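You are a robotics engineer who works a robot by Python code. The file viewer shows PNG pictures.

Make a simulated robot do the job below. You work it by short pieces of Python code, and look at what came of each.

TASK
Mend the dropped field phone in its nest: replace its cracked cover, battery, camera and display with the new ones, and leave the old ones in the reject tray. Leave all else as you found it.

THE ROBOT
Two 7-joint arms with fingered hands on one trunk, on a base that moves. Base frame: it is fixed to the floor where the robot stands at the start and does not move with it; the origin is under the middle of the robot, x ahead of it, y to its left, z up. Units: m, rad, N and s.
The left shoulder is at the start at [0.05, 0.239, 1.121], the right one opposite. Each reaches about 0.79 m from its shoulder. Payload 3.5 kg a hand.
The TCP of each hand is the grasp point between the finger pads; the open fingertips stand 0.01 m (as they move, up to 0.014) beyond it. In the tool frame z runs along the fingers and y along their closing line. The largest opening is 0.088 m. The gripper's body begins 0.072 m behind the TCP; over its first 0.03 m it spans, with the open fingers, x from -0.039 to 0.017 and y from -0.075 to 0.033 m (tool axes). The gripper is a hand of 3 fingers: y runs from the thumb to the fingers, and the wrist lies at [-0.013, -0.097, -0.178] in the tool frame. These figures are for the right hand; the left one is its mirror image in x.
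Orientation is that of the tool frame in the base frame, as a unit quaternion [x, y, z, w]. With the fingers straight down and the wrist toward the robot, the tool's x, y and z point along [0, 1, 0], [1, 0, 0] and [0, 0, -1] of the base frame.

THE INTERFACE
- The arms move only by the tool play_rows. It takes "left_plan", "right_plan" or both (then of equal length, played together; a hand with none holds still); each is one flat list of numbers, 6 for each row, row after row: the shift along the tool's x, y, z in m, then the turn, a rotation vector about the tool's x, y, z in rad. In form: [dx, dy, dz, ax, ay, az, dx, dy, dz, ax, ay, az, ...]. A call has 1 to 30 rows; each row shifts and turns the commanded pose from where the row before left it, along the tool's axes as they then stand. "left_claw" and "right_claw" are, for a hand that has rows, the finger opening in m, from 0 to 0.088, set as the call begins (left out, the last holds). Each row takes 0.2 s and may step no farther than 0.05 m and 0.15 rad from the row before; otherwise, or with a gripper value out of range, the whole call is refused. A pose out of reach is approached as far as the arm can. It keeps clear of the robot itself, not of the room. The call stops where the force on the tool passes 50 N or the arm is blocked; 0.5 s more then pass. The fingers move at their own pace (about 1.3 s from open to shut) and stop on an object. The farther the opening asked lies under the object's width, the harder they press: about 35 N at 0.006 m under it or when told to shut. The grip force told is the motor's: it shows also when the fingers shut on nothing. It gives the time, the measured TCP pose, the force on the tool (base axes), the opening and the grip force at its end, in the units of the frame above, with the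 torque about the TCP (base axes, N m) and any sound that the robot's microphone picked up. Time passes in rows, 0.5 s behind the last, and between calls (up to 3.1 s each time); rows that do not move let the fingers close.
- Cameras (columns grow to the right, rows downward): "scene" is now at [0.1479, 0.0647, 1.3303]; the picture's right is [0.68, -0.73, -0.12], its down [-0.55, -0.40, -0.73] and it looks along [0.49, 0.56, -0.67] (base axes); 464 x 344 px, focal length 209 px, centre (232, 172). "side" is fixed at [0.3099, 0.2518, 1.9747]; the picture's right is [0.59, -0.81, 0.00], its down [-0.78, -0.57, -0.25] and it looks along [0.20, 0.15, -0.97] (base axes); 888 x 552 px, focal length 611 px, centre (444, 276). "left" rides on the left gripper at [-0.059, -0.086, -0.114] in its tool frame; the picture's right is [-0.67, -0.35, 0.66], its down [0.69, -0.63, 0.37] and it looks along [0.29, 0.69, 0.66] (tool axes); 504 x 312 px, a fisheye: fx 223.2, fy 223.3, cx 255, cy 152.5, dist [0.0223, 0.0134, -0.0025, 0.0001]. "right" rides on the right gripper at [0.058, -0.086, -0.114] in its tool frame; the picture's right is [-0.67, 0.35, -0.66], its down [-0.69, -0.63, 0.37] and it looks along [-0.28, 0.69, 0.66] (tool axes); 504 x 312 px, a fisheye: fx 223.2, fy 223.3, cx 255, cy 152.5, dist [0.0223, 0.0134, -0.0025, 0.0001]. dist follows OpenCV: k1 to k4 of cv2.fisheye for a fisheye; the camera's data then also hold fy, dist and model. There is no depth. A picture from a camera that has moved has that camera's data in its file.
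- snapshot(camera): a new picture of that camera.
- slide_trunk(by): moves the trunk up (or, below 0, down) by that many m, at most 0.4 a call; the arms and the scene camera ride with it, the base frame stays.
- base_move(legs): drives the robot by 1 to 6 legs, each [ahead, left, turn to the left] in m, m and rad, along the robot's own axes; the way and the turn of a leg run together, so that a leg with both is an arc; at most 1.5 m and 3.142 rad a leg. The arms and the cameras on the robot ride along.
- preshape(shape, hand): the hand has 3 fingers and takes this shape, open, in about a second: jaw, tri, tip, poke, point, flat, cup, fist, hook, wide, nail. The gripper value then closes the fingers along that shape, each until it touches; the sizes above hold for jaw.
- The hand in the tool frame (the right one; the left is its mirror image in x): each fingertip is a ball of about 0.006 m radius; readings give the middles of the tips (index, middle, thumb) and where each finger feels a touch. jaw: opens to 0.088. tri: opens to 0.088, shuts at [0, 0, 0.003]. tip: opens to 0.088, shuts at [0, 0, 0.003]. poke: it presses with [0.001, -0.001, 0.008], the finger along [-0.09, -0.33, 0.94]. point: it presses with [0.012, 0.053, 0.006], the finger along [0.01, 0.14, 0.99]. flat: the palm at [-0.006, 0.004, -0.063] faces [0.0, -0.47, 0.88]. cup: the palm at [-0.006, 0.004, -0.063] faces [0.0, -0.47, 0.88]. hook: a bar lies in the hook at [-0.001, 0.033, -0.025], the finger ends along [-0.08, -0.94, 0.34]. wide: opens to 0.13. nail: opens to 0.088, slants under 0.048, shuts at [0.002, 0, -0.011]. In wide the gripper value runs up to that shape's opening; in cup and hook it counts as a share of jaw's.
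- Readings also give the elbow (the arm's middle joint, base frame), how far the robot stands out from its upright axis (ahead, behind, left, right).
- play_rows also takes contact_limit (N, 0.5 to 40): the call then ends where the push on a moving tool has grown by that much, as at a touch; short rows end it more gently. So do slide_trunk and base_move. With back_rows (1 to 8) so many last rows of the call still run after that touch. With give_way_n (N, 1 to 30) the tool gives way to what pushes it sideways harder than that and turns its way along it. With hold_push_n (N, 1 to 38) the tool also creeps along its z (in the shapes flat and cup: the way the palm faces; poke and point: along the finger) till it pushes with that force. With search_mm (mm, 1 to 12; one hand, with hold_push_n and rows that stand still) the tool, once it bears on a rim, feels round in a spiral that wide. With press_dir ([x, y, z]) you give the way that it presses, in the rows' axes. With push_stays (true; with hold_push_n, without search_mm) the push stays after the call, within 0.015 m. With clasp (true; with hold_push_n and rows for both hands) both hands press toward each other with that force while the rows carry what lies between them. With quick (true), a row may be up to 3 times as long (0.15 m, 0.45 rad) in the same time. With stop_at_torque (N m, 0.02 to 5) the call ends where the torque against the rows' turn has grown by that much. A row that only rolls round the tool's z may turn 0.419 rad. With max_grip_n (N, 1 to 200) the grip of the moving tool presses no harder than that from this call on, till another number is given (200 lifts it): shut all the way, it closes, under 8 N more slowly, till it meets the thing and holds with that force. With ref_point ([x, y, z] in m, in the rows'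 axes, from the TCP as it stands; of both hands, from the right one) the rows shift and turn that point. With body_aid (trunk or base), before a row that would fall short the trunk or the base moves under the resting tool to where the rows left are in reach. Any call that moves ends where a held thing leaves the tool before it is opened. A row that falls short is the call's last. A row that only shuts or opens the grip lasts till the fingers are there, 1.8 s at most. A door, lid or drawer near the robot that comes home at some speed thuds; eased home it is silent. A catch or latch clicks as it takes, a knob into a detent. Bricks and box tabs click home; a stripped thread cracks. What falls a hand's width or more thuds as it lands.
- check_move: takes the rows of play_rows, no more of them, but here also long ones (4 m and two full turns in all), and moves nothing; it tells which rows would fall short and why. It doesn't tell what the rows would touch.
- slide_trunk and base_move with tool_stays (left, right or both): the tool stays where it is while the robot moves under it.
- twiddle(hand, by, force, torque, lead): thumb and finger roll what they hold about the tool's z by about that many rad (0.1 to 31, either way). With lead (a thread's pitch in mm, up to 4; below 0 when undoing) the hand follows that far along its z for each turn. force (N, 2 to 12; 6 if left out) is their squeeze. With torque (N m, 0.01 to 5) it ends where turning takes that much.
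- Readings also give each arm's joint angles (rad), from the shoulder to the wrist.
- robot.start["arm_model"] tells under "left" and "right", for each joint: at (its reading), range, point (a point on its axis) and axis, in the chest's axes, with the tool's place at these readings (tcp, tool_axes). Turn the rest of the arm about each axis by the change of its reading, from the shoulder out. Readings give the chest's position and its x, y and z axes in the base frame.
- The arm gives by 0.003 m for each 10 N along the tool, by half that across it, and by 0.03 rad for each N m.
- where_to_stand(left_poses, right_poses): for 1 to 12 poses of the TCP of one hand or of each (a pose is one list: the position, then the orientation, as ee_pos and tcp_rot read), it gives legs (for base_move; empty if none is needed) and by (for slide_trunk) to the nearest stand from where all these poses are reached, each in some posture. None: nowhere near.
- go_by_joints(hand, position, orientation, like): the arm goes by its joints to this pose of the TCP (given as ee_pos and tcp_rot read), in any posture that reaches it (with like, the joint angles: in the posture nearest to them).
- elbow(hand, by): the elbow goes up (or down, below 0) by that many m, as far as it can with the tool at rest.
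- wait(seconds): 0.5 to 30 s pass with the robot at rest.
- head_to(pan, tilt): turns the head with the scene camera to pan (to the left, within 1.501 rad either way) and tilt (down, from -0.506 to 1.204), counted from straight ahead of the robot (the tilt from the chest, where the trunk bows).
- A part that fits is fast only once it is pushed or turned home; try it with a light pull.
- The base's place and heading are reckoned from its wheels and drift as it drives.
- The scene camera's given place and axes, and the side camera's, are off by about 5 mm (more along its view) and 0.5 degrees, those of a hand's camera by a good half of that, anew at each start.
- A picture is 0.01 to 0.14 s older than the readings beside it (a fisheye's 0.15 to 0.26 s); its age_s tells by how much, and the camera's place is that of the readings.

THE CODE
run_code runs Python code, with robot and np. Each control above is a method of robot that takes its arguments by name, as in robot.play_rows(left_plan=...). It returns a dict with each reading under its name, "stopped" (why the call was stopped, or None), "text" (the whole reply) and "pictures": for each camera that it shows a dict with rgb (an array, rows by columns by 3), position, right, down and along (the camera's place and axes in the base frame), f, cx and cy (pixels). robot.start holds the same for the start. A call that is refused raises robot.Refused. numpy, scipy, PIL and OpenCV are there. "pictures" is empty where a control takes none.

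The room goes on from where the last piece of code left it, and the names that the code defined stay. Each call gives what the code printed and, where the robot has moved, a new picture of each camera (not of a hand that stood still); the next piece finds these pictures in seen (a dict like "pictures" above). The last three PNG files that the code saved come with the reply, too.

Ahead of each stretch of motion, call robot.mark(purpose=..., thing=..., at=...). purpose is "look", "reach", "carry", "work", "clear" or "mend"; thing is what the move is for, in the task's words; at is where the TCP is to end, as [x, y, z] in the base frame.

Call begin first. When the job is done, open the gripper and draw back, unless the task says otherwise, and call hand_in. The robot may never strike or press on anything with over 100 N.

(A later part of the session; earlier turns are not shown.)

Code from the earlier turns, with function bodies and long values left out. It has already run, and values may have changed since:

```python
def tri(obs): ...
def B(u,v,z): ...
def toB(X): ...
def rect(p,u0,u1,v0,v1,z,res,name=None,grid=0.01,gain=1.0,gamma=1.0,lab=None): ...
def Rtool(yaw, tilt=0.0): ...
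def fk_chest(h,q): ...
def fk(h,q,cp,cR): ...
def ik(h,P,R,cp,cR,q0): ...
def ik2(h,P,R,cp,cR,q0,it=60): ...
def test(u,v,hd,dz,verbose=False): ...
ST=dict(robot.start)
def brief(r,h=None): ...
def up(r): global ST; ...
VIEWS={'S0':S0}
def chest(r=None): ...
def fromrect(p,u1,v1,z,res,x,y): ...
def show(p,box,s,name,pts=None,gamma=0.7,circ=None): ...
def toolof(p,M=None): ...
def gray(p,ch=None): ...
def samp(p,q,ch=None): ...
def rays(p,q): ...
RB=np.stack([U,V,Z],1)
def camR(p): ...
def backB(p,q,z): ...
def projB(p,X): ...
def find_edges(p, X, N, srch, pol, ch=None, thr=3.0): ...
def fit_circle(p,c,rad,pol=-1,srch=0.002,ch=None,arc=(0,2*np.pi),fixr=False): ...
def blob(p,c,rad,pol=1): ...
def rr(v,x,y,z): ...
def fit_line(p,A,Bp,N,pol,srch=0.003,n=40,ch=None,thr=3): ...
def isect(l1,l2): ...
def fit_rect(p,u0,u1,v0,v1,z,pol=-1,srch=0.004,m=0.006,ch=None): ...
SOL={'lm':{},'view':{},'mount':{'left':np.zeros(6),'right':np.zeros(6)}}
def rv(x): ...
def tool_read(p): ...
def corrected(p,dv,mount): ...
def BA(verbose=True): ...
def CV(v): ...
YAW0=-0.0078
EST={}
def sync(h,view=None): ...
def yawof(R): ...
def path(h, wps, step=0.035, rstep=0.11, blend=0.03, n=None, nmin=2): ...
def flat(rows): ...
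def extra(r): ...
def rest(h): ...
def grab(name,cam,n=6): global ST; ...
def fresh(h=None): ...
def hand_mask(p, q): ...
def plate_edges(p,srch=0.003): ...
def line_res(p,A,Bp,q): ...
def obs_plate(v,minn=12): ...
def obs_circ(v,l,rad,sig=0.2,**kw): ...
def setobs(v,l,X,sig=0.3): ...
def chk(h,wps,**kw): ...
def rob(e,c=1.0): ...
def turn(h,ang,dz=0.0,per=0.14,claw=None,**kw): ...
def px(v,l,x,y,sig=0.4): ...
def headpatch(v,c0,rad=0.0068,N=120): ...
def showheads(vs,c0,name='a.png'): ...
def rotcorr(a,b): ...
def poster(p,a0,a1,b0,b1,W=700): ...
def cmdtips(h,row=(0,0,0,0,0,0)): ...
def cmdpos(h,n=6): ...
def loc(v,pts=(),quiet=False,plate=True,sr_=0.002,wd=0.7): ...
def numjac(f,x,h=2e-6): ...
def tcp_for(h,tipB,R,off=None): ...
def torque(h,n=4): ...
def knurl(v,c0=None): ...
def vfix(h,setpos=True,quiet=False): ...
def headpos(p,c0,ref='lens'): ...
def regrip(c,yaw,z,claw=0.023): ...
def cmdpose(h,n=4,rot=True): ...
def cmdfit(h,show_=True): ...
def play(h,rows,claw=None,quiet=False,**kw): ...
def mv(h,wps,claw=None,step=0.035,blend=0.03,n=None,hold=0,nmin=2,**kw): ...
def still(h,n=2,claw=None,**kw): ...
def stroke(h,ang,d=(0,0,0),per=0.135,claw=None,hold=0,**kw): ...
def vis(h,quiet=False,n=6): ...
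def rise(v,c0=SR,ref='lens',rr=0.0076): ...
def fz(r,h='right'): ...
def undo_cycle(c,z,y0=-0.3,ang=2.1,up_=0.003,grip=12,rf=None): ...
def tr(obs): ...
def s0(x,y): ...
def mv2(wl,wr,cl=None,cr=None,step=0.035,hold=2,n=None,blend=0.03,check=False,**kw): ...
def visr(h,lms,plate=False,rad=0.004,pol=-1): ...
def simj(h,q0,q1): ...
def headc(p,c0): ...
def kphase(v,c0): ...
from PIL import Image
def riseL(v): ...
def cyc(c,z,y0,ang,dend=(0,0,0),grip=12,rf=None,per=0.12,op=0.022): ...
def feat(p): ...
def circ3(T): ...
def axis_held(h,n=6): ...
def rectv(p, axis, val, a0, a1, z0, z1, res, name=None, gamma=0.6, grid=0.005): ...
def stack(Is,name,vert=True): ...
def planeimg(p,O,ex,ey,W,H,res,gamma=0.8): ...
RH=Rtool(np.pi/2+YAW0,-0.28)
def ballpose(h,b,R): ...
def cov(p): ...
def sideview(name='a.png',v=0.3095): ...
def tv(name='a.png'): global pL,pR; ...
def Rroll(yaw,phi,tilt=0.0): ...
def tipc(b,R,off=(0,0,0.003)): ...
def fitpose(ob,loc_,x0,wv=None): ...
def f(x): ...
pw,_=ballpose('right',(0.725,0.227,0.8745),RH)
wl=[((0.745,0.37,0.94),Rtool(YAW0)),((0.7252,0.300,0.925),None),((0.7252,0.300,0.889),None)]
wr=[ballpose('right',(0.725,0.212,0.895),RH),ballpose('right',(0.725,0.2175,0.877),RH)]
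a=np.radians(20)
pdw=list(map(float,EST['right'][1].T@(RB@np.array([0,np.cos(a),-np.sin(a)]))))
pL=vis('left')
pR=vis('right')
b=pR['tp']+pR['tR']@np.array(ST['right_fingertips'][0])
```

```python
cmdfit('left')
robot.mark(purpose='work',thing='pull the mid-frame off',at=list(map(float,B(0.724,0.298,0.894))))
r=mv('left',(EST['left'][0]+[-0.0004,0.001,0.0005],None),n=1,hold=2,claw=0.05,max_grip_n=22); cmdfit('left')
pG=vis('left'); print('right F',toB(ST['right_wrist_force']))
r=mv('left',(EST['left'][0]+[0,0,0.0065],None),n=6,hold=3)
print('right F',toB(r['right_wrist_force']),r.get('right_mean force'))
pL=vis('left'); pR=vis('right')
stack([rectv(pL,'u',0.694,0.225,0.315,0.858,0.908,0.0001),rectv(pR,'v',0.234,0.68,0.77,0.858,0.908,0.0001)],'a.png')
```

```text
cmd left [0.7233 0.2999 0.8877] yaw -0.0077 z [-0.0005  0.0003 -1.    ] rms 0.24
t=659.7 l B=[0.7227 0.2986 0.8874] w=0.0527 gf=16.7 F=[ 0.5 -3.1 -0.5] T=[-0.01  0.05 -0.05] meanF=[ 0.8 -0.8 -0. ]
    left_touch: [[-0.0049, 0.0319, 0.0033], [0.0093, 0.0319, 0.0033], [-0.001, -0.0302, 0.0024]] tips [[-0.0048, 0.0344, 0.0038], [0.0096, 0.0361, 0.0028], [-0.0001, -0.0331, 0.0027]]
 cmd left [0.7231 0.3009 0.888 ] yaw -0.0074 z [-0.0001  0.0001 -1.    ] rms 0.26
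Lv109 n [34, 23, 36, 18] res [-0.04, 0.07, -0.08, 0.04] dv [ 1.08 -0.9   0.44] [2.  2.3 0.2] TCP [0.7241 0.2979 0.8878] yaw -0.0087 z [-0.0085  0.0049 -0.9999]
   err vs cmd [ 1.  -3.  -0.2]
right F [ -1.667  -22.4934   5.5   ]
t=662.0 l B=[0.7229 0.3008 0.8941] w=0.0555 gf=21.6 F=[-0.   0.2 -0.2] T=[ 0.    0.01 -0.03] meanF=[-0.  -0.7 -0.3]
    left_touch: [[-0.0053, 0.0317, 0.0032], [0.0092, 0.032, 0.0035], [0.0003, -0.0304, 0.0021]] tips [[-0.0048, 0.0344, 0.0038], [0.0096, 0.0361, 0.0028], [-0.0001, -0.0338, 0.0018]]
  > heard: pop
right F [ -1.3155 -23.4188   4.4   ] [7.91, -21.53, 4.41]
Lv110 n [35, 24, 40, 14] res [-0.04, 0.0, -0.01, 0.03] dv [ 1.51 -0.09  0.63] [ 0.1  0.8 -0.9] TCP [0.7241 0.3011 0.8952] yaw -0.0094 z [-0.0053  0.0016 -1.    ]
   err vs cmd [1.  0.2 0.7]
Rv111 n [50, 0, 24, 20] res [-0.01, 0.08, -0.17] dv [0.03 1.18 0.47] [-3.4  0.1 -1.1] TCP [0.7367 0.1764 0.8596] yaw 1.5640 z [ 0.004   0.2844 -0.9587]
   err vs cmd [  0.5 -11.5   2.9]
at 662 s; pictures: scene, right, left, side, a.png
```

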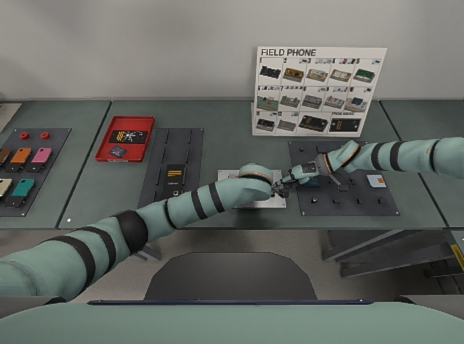

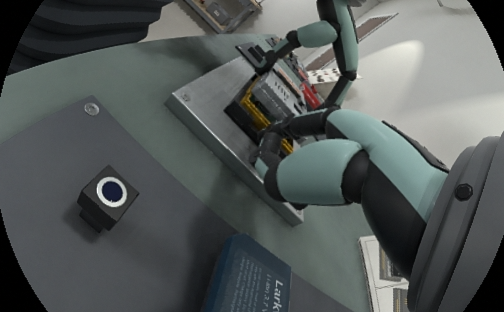

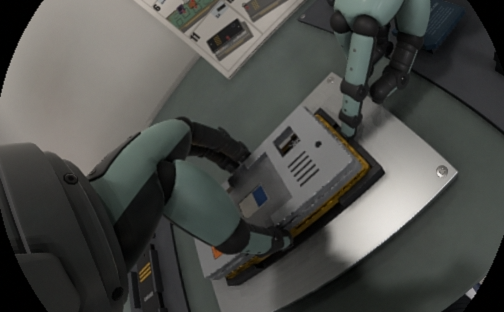

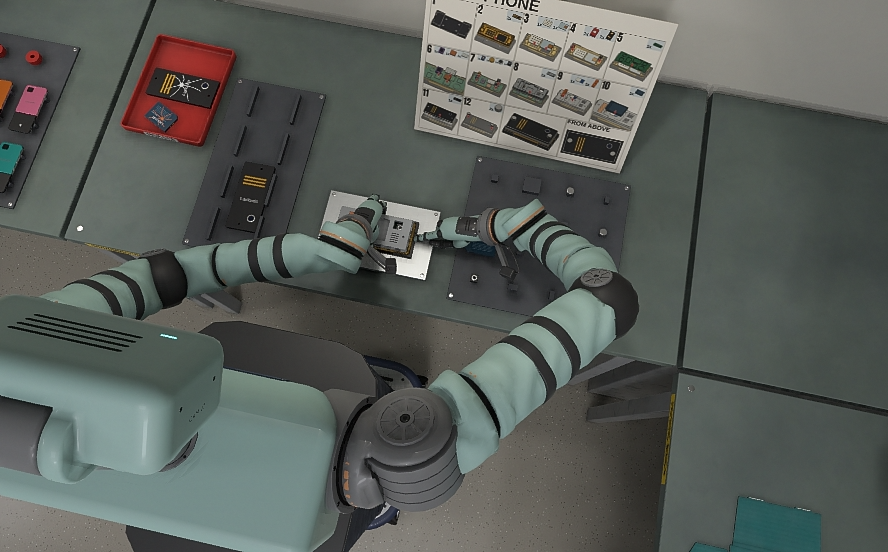

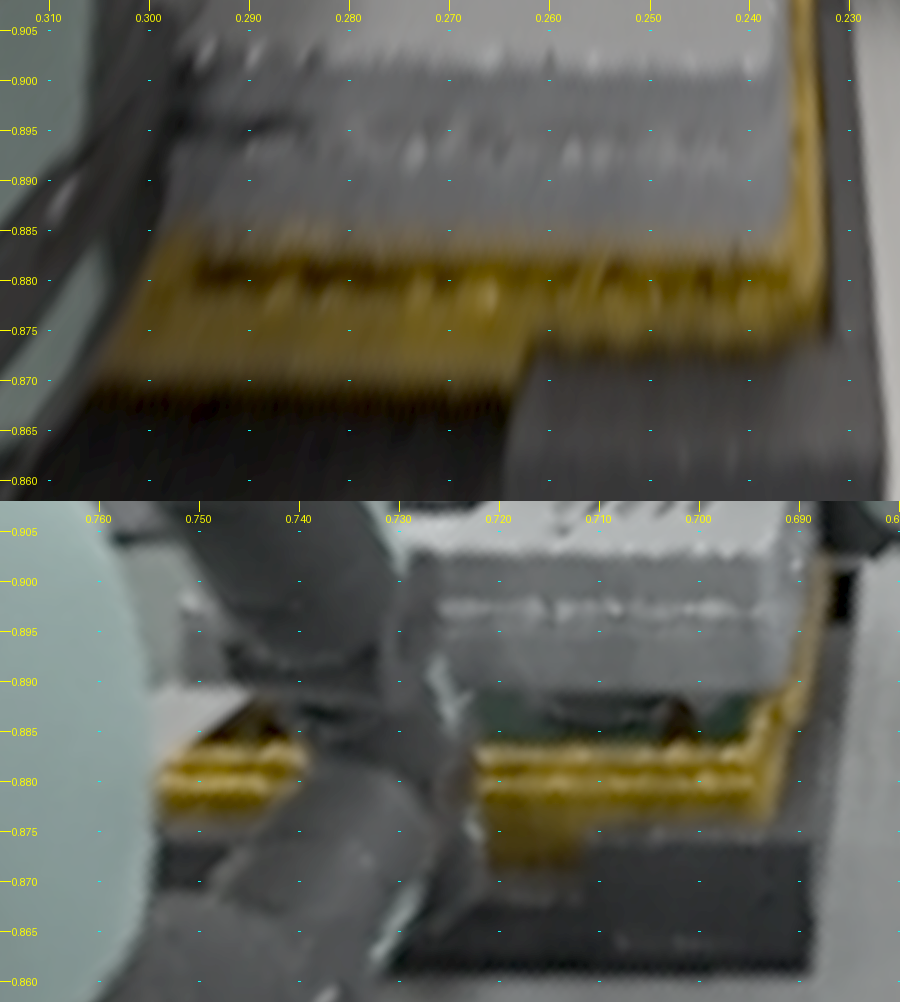

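```python
cmdfit('left')
robot.mark(purpose='carry',thing='mid-frame',at=list(map(float,B(0.68,0.57,0.876))))
r=mv('left',(EST['left'][0]+[0,0,0.032],None),n=5,hold=2,max_grip_n=16)
pL=vis('left'); pR=vis('right')
show(pR,(200,30,340,160),7,'a.png'); show(pL,(200,80,420,300),4.5,'b.png')
```

```text
cmd left [0.723  0.3009 0.8948] yaw -0.0075 z [ 0.      0.0001 -1.    ] rms 0.25
t=663.9 l B=[0.7226 0.2997 0.927 ] w=0.0542 gf=15.6 F=[ 0.2 -0.3  0.5] T=[-0.01  0.02 -0.02] meanF=[-0.2  0.1 -0.6]
    left_touch: [[-0.0047, 0.0319, 0.0031], [0.0086, 0.0321, 0.0023], [-0.0008, -0.0302, 0.0028]] tips [[-0.0048, 0.0344, 0.0038], [0.0092, 0.0352, 0.0034], [-0.0005, -0.034, 0.0026]]
Lv112 n [39, 15, 40, 16] res [-0.05, 0.12, -0.11, 0.11] dv [ 0.98 -0.36  0.81] [ 2.4  2.3 -0.2] TCP [0.7236 0.3001 0.9279] yaw -0.0112 z [-0.0036 -0.0001 -1.    ]
   err vs cmd [ 0.6 -0.9  1.1]
Rv113 n [50, 0, 24, 22] res [-0.02, 0.03, 0.18] dv [0.21 0.08 0.25] [-0.6 -1.6 -2.6] TCP [0.7369 0.1798 0.8591] yaw 1.5622 z [ 0.0072  0.2932 -0.956 ]
   err vs cmd [ 0.7 -8.1  2.5]
at 664 s; pictures: scene, right, left, side, a.png, b.png
```

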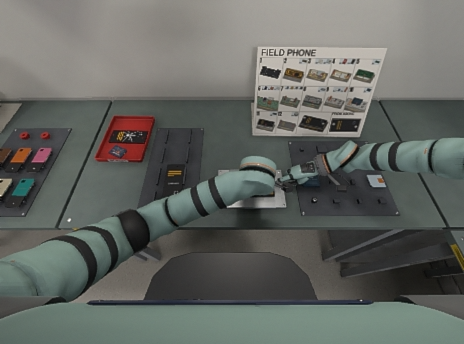

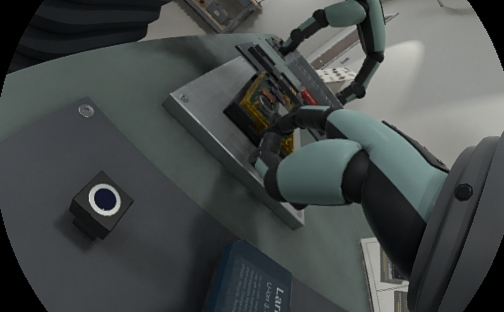

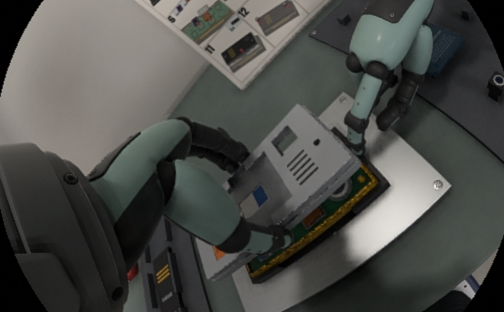

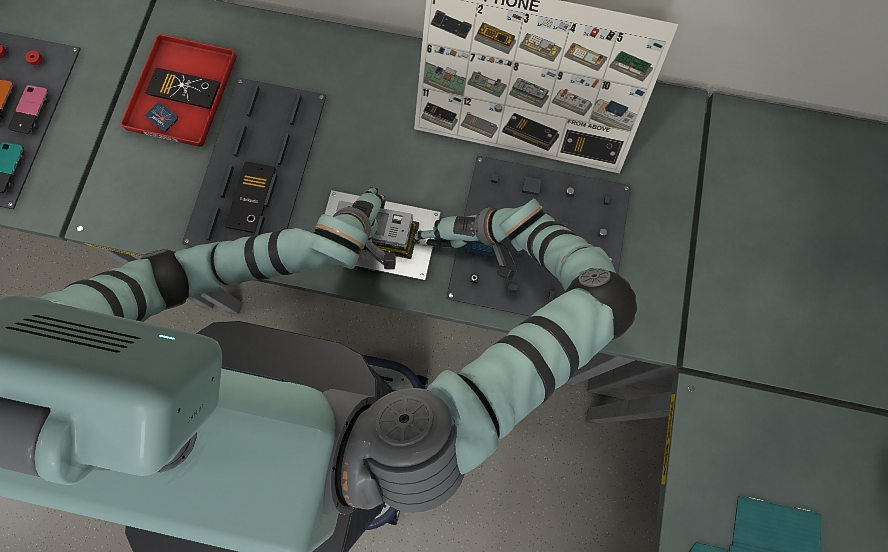

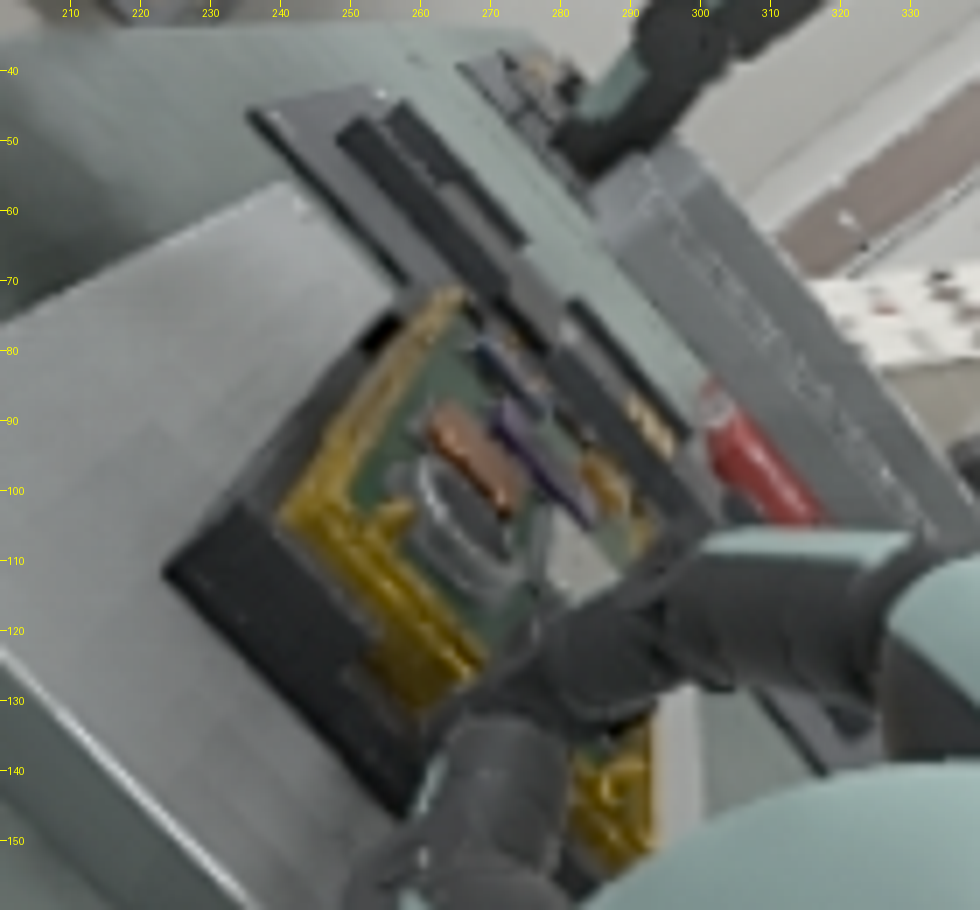

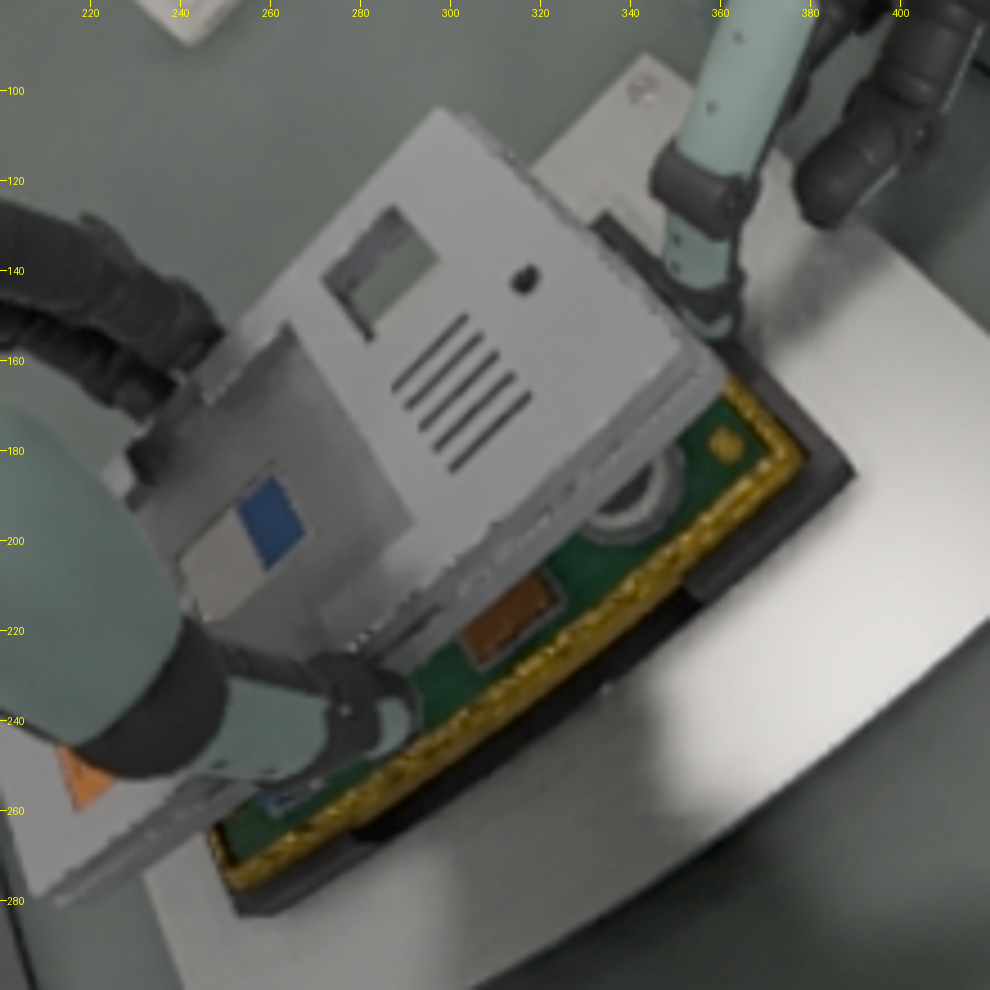

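```python
cmdfit('left')
r=mv('left',[((0.70,0.45,0.93),None),((0.679,0.567,0.915),None),((0.679,0.567,0.886),None)],step=0.035,hold=2)
grab('Lm1','left'); grab('Sm1','side',8); SOL['view']['Sm1']=SOL['view']['S0']; pR=vis('right')
Image.fromarray((255*(CV('Lm1')['rgb']/255.)**0.7).astype(np.uint8)).resize((1008,624),Image.LANCZOS).save('a.png')
rect(CV('Lm1'),0.62,0.83,0.48,0.66,0.8676,0.00025,'b.png',gamma=0.6)
rect(CV('Sm1'),0.68,0.77,0.22,0.385,0.882,0.00015,'c.png',gamma=0.7)
```

```text
cmd left [0.723  0.3008 0.9267] yaw -0.0076 z [-0.0001  0.0001 -1.    ] rms 0.22
t=667.7 l B=[0.68   0.5646 0.8877] w=0.0545 gf=16.2 F=[-0.6 -0.5 -1.2] T=[ 0.01  0.01 -0.01] meanF=[ 0.2 -0.1 -0.4]
    left_touch: [[-0.0055, 0.0318, 0.0024], [0.0097, 0.0324, 0.0026], [0.0004, -0.0298, 0.0018]] tips [[-0.006, 0.035, 0.0029], [0.0092, 0.0352, 0.0034], [0.0, -0.0342, 0.0012]]
Rv114 n [50, 0, 22, 25] res [-0.03, -0.03, -0.08] dv [0.48 0.22 0.15] [-0.9 -1.3 -2.1] TCP [0.7362 0.2026 0.8565] yaw 1.5577 z [ 0.0044  0.2917 -0.9565]
   err vs cmd [ 0.  14.7 -0.1]
at 668 s; pictures: scene, right, left, side, a.png, b.png, c.png
```

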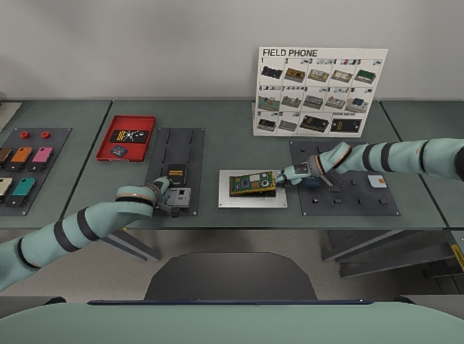

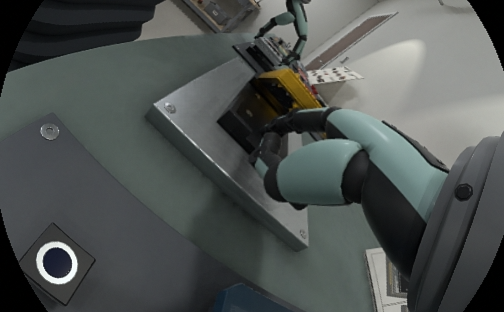

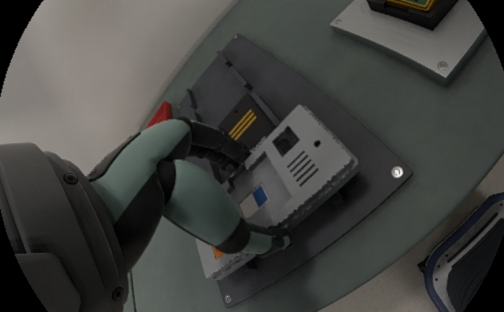

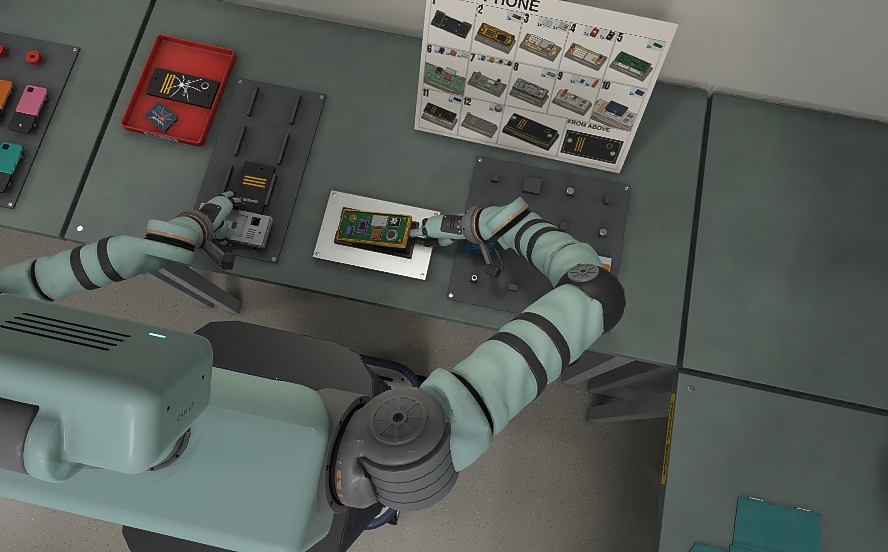

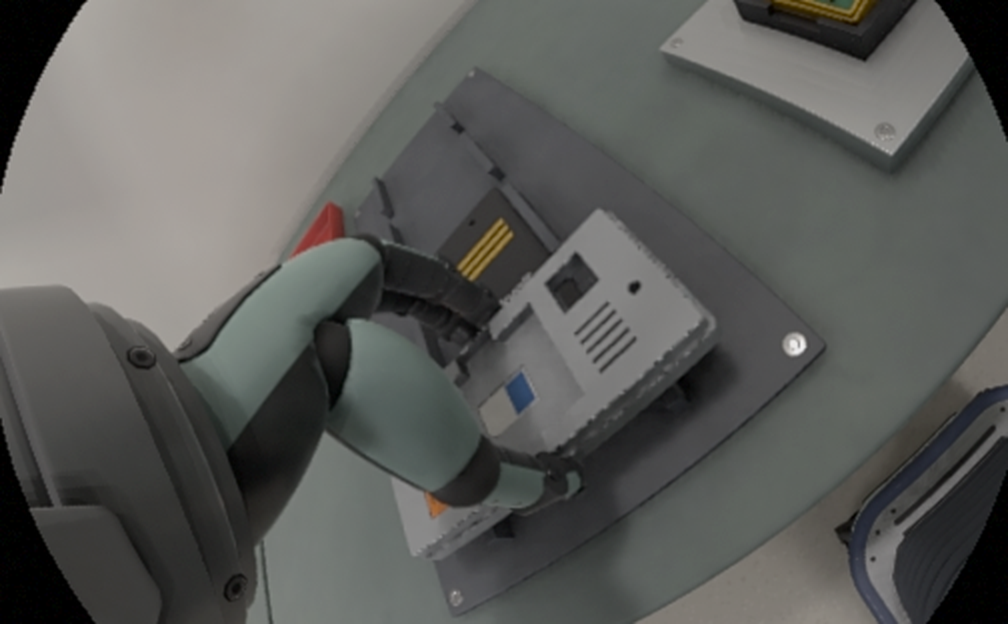

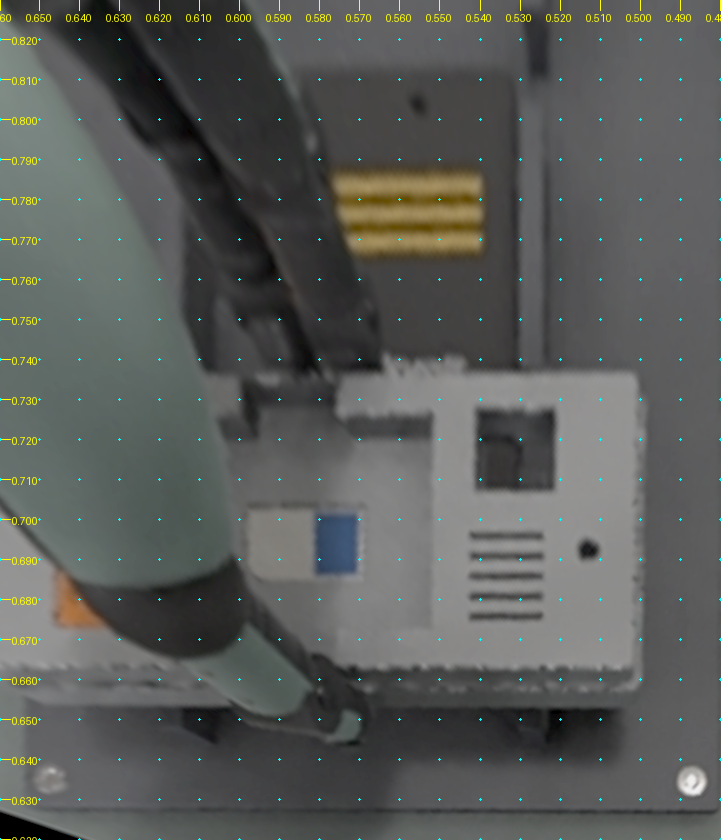

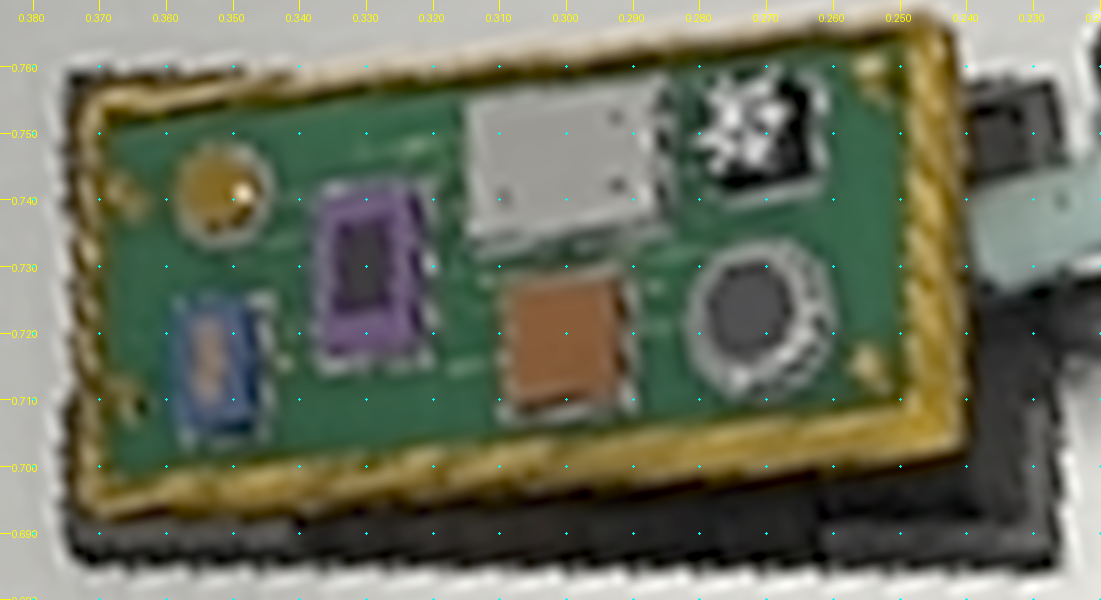

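```python
print(ST['text'])
b=pR['tp']+pR['tR']@np.array(ST['right_fingertips'][0]); print('ball',toB(b))
show(pR,(190,30,340,180),6.5,'a.png',circ=[(b,0.006)],gamma=0.6)
grab('Cm1','scene',10)
show(VIEWS['Cm1'],(210,155,310,215),10,'b.png',gamma=0.7)
rectv(CV('Cm1'),'u',0.694,0.20,0.39,0.85,0.93,0.0002,'c.png')
```

```text
time_s: 667.7
left_ee_pos: [0.3888, 0.7937, 0.8877]
left_tcp_rot: [0.547, 0.837, -0.001, -0.001]
left_wrist_force: [-0.3, -0.7, -1.2]
left_mean force: [0.24, 0.05, -0.39]
left_ft_torque: [0.01, 0.01, -0.01]
left_grip_width: 0.0545
left_gripper_force: 16.2
left_shape: jaw
left_fingertips: [[-0.006, 0.035, 0.0029], [0.0092, 0.0352, 0.0034], [0.0, -0.0342, 0.0012]]
left_touch: [[-0.0055, 0.0318, 0.0024], [0.0097, 0.0324, 0.0026], [0.0004, -0.0298, 0.0018]]
left_joint angles: [0.22, 0.834, -0.859, 2.162, 0.532, -1.517, 1.58]
left_elbow: [0.0507, 0.923, 1.0869]
right_ee_pos: [0.588, 0.4864, 0.8565]
right_tcp_rot: [-0.202, 0.968, 0.143, -0.031]
right_wrist_force: [0.2, -2.5, 7.4]
right_mean force: [0.77, -2.15, 5.06]
right_still pressing with: 22
right_ft_torque: [0.39, 0.27, 0.03]
right_grip_width: 0.0
right_gripper_force: 0.1
right_shape: point
right_fingertips: [[0.0124, 0.0559, -0.001], [-0.0076, -0.0062, -0.0482], [0.0155, 0.0252, -0.0224]]
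right_touch: [[0.0125, 0.0533, 0.0023], -, -]
right_joint angles: [1.042, 0.902, -1.799, 1.326, -0.305, 0.757, 0.798]
right_elbow: [0.551, 0.1955, 1.2109]
left joints allow a turn about the tool's z of: [1.047, -1.396]
trunk travel left (down, up): [-0.37, 0.085]
robot x, y, heading: [0.1499, 0.4794, 0.421]
stands out: [0.479, 0.262, 0.518, 0.495]
chest position: [0.1271, 0.4678, 1.2961]
chest axes: [[0.9149, 0.4032, -0.0213], [-0.4033, 0.9151, 0.0005], [0.0197, 0.0082, 0.9998]]
head pan, tilt: [-0.002, 1.002]
ball [0.7245 0.256  0.8738]
at 668 s; pictures: a.png, b.png, c.png
```

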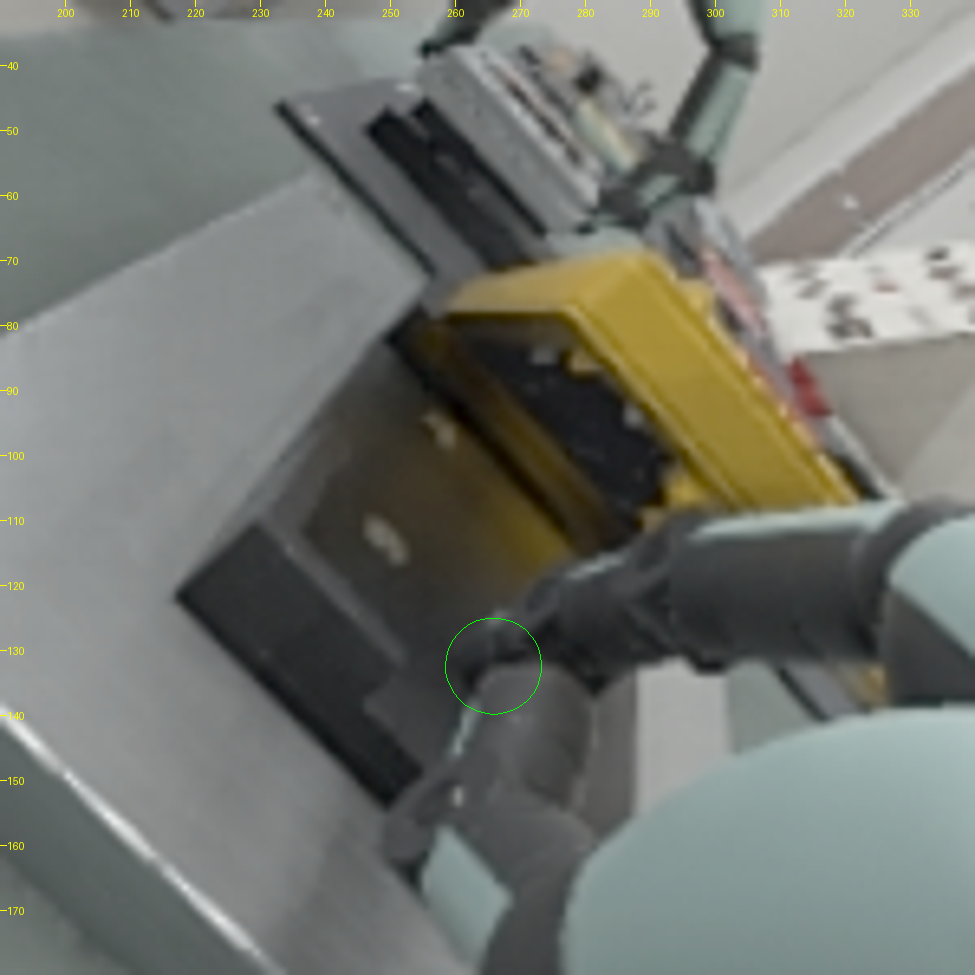

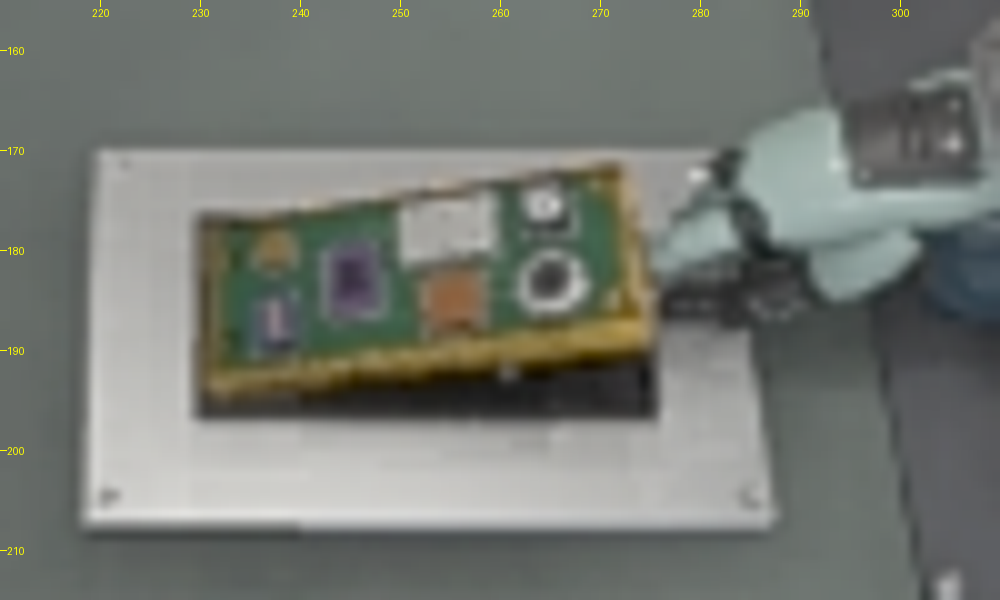

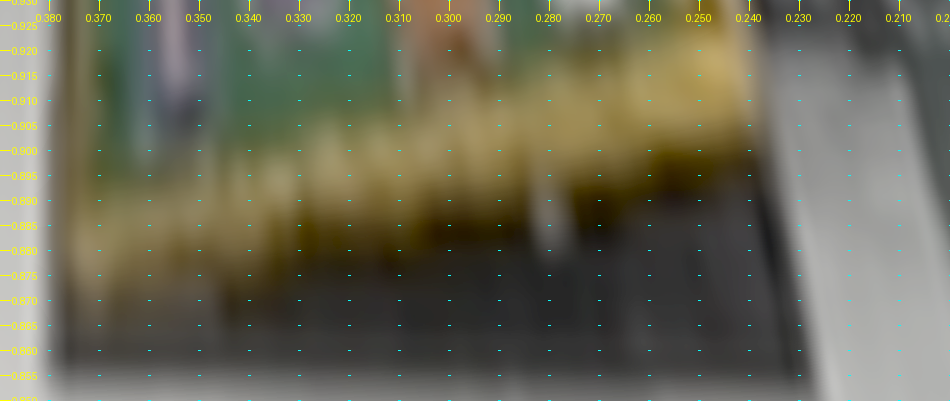

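```python
cmdfit('right')
robot.mark(purpose='mend',thing='phone shell, tipped up in its nest',at=list(map(float,RB@(toB(pR['tp'])+[0,-0.028,0.002]))))
c=EST['right'][0]; act=toB(pR['tp'])
print(c,act)
r=mv('right',[((c[0],act[1]-0.003,act[2]+0.0012),None),((c[0],act[1]-0.0255,act[2]+0.0022),None)],n=16,blend=0.004,hold=3)
pR=vis('right'); b=pR['tp']+pR['tR']@np.array(ST['right_fingertips'][0]); print('ball',toB(b),ST['right_fingertips'][0])
show(pR,(190,30,340,180),6.5,'a.png',circ=[(b,0.006)],gamma=0.6)
grab('Sm2','side',8); SOL['view']['Sm2']=SOL['view']['S0']
rect(CV('Sm2'),0.68,0.77,0.22,0.385,0.882,0.00015,'b.png',gamma=0.7)
```

```text
cmd right [0.7363 0.2018 0.8514] yaw 1.5630 z [ 0.0026  0.2759 -0.9612] rms 0.26
[0.7363 0.2018 0.8514] [0.7362 0.2026 0.8565]
t=671.8 r B=[0.7366 0.1784 0.8591] w=0.0806 gf=0.0 F=[0.4 1.3 2.4] T=[ 0.11  0.03 -0.02] meanF=[0.4 1.7 2.8]
    right_touch: [[0.0108, 0.0519, 0.0039], -, -] tips [[0.0122, 0.0526, -0.0002], [-0.0076, -0.0062, -0.0482], [0.0155, 0.0252, -0.0224]]
Rv115 n [50, 0, 24, 34] res [-0.02, 0.01, -0.18] dv [0.07 0.72 0.13] [-3.  -0.2 -2.7] TCP [0.7361 0.1793 0.8594] yaw 1.5571 z [ 0.0042  0.2776 -0.9607]
   err vs cmd [-0.2  2.1  0.7]
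ball [0.7246 0.2299 0.8742] [0.0122, 0.0526, -0.0002]
at 672 s; pictures: scene, right, side, a.png, b.png
```

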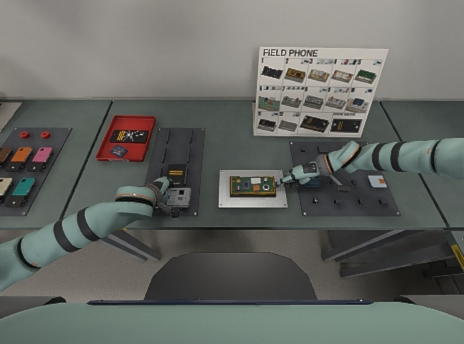

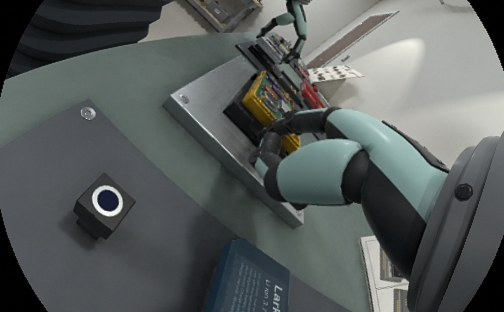

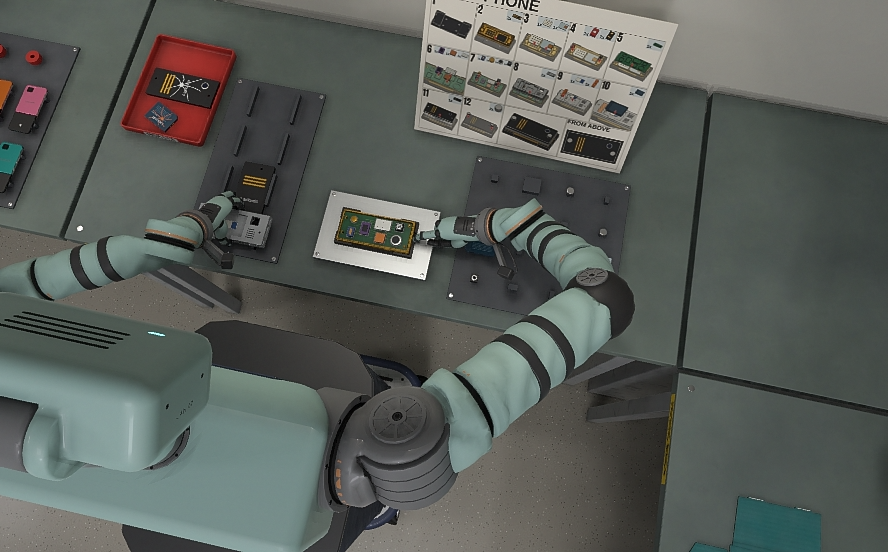

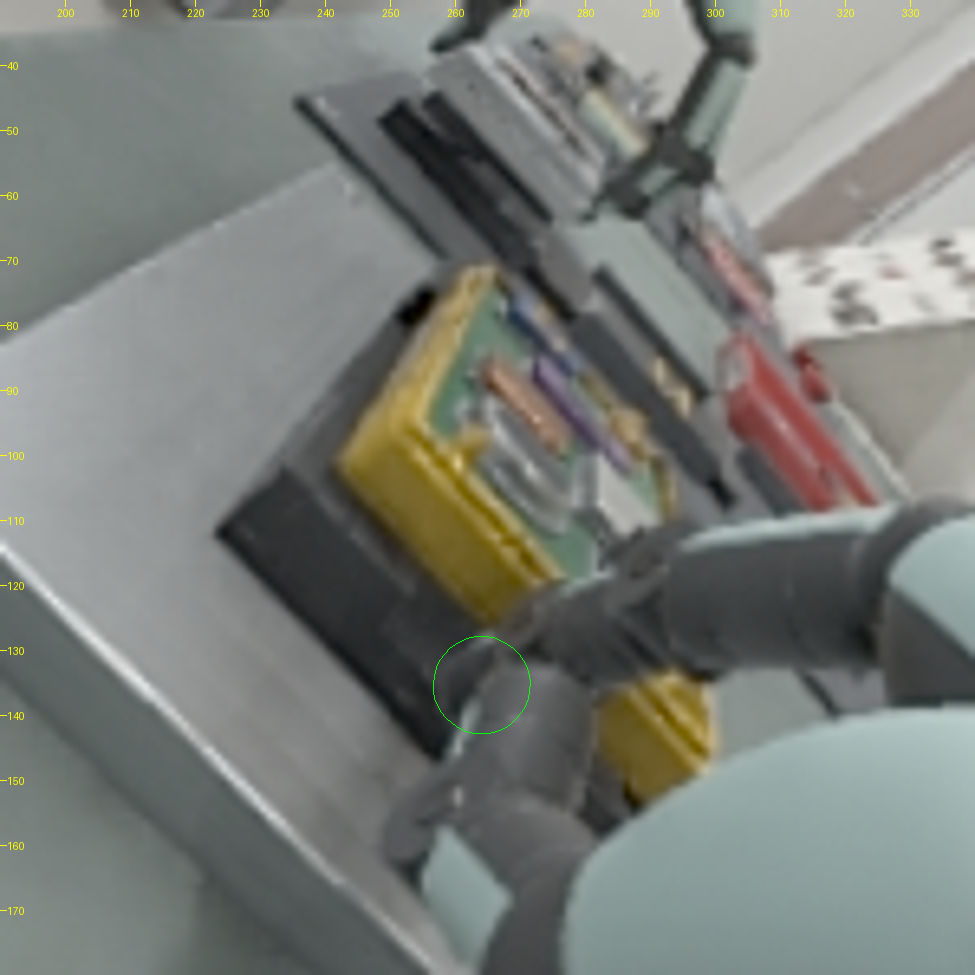

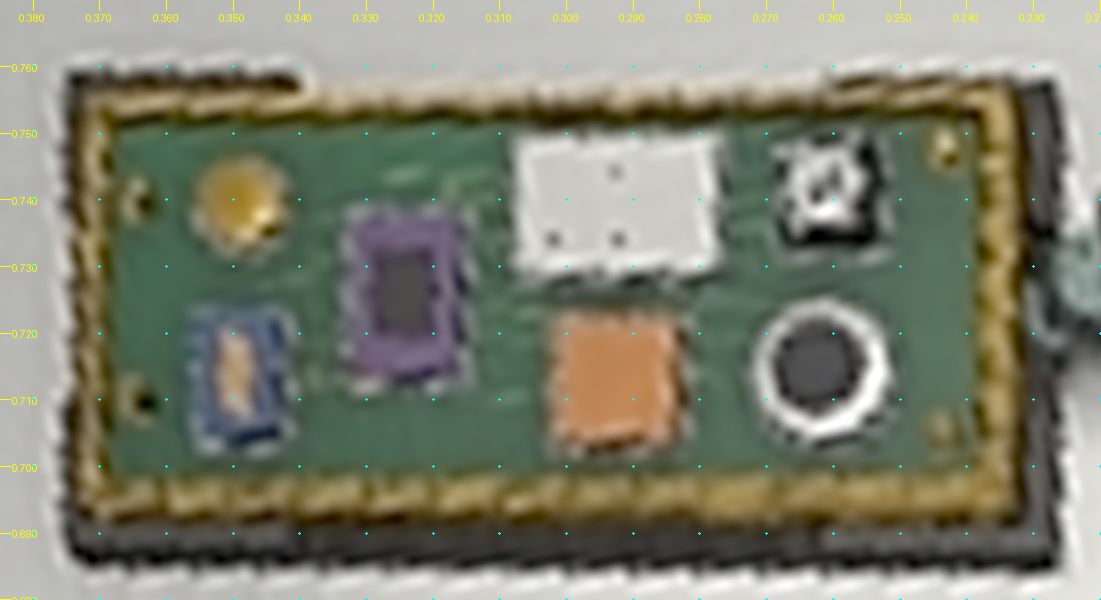

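```python
cmdfit('right')
r=mv('right',(EST['right'][0]+[0,-0.0042,0.0008],None),n=5,hold=3)
pR=vis('right'); b=pR['tp']+pR['tR']@np.array(ST['right_fingertips'][0]); print('ball',toB(b),ST['right_fingertips'][0])
show(pR,(190,30,340,180),6.5,'a.png',circ=[(b,0.006)],gamma=0.6)
stack([rectv(pR,'v',0.233,0.68,0.77,0.858,0.908,0.0001),rectv(CV('Rv113'),'v',0.233,0.68,0.77,0.858,0.908,0.0001)],'b.png')
```

```text
cmd right [0.736  0.1775 0.8586] yaw 1.5626 z [ 0.0025  0.2756 -0.9613] rms 0.25
t=673.5 r B=[0.7351 0.174  0.859 ] w=0.0806 gf=0.0 F=[ 0.5 -0.7  1.5] T=[ 0.07  0.01 -0.03] meanF=[ 0.2 -0.1  1.8]
    right_touch: [[0.0126, 0.0548, 0.0059], -, -] tips [[0.0116, 0.0511, 0.0004], [-0.0076, -0.0062, -0.0482], [0.0155, 0.0252, -0.0224]]
Rv116 n [50, 0, 24, 26] res [-0.01, 0.05, -0.12] dv [0.47 1.32 0.02] [-4.  -0.1  0.9] TCP [0.7362 0.175  0.8595] yaw 1.5573 z [ 0.0045  0.2747 -0.9615]
   err vs cmd [0.2 1.7 0.1]
ball [0.7253 0.2244 0.8732] [0.0116, 0.0511, 0.0004]
at 674 s; pictures: scene, right, side, a.png, b.png
```

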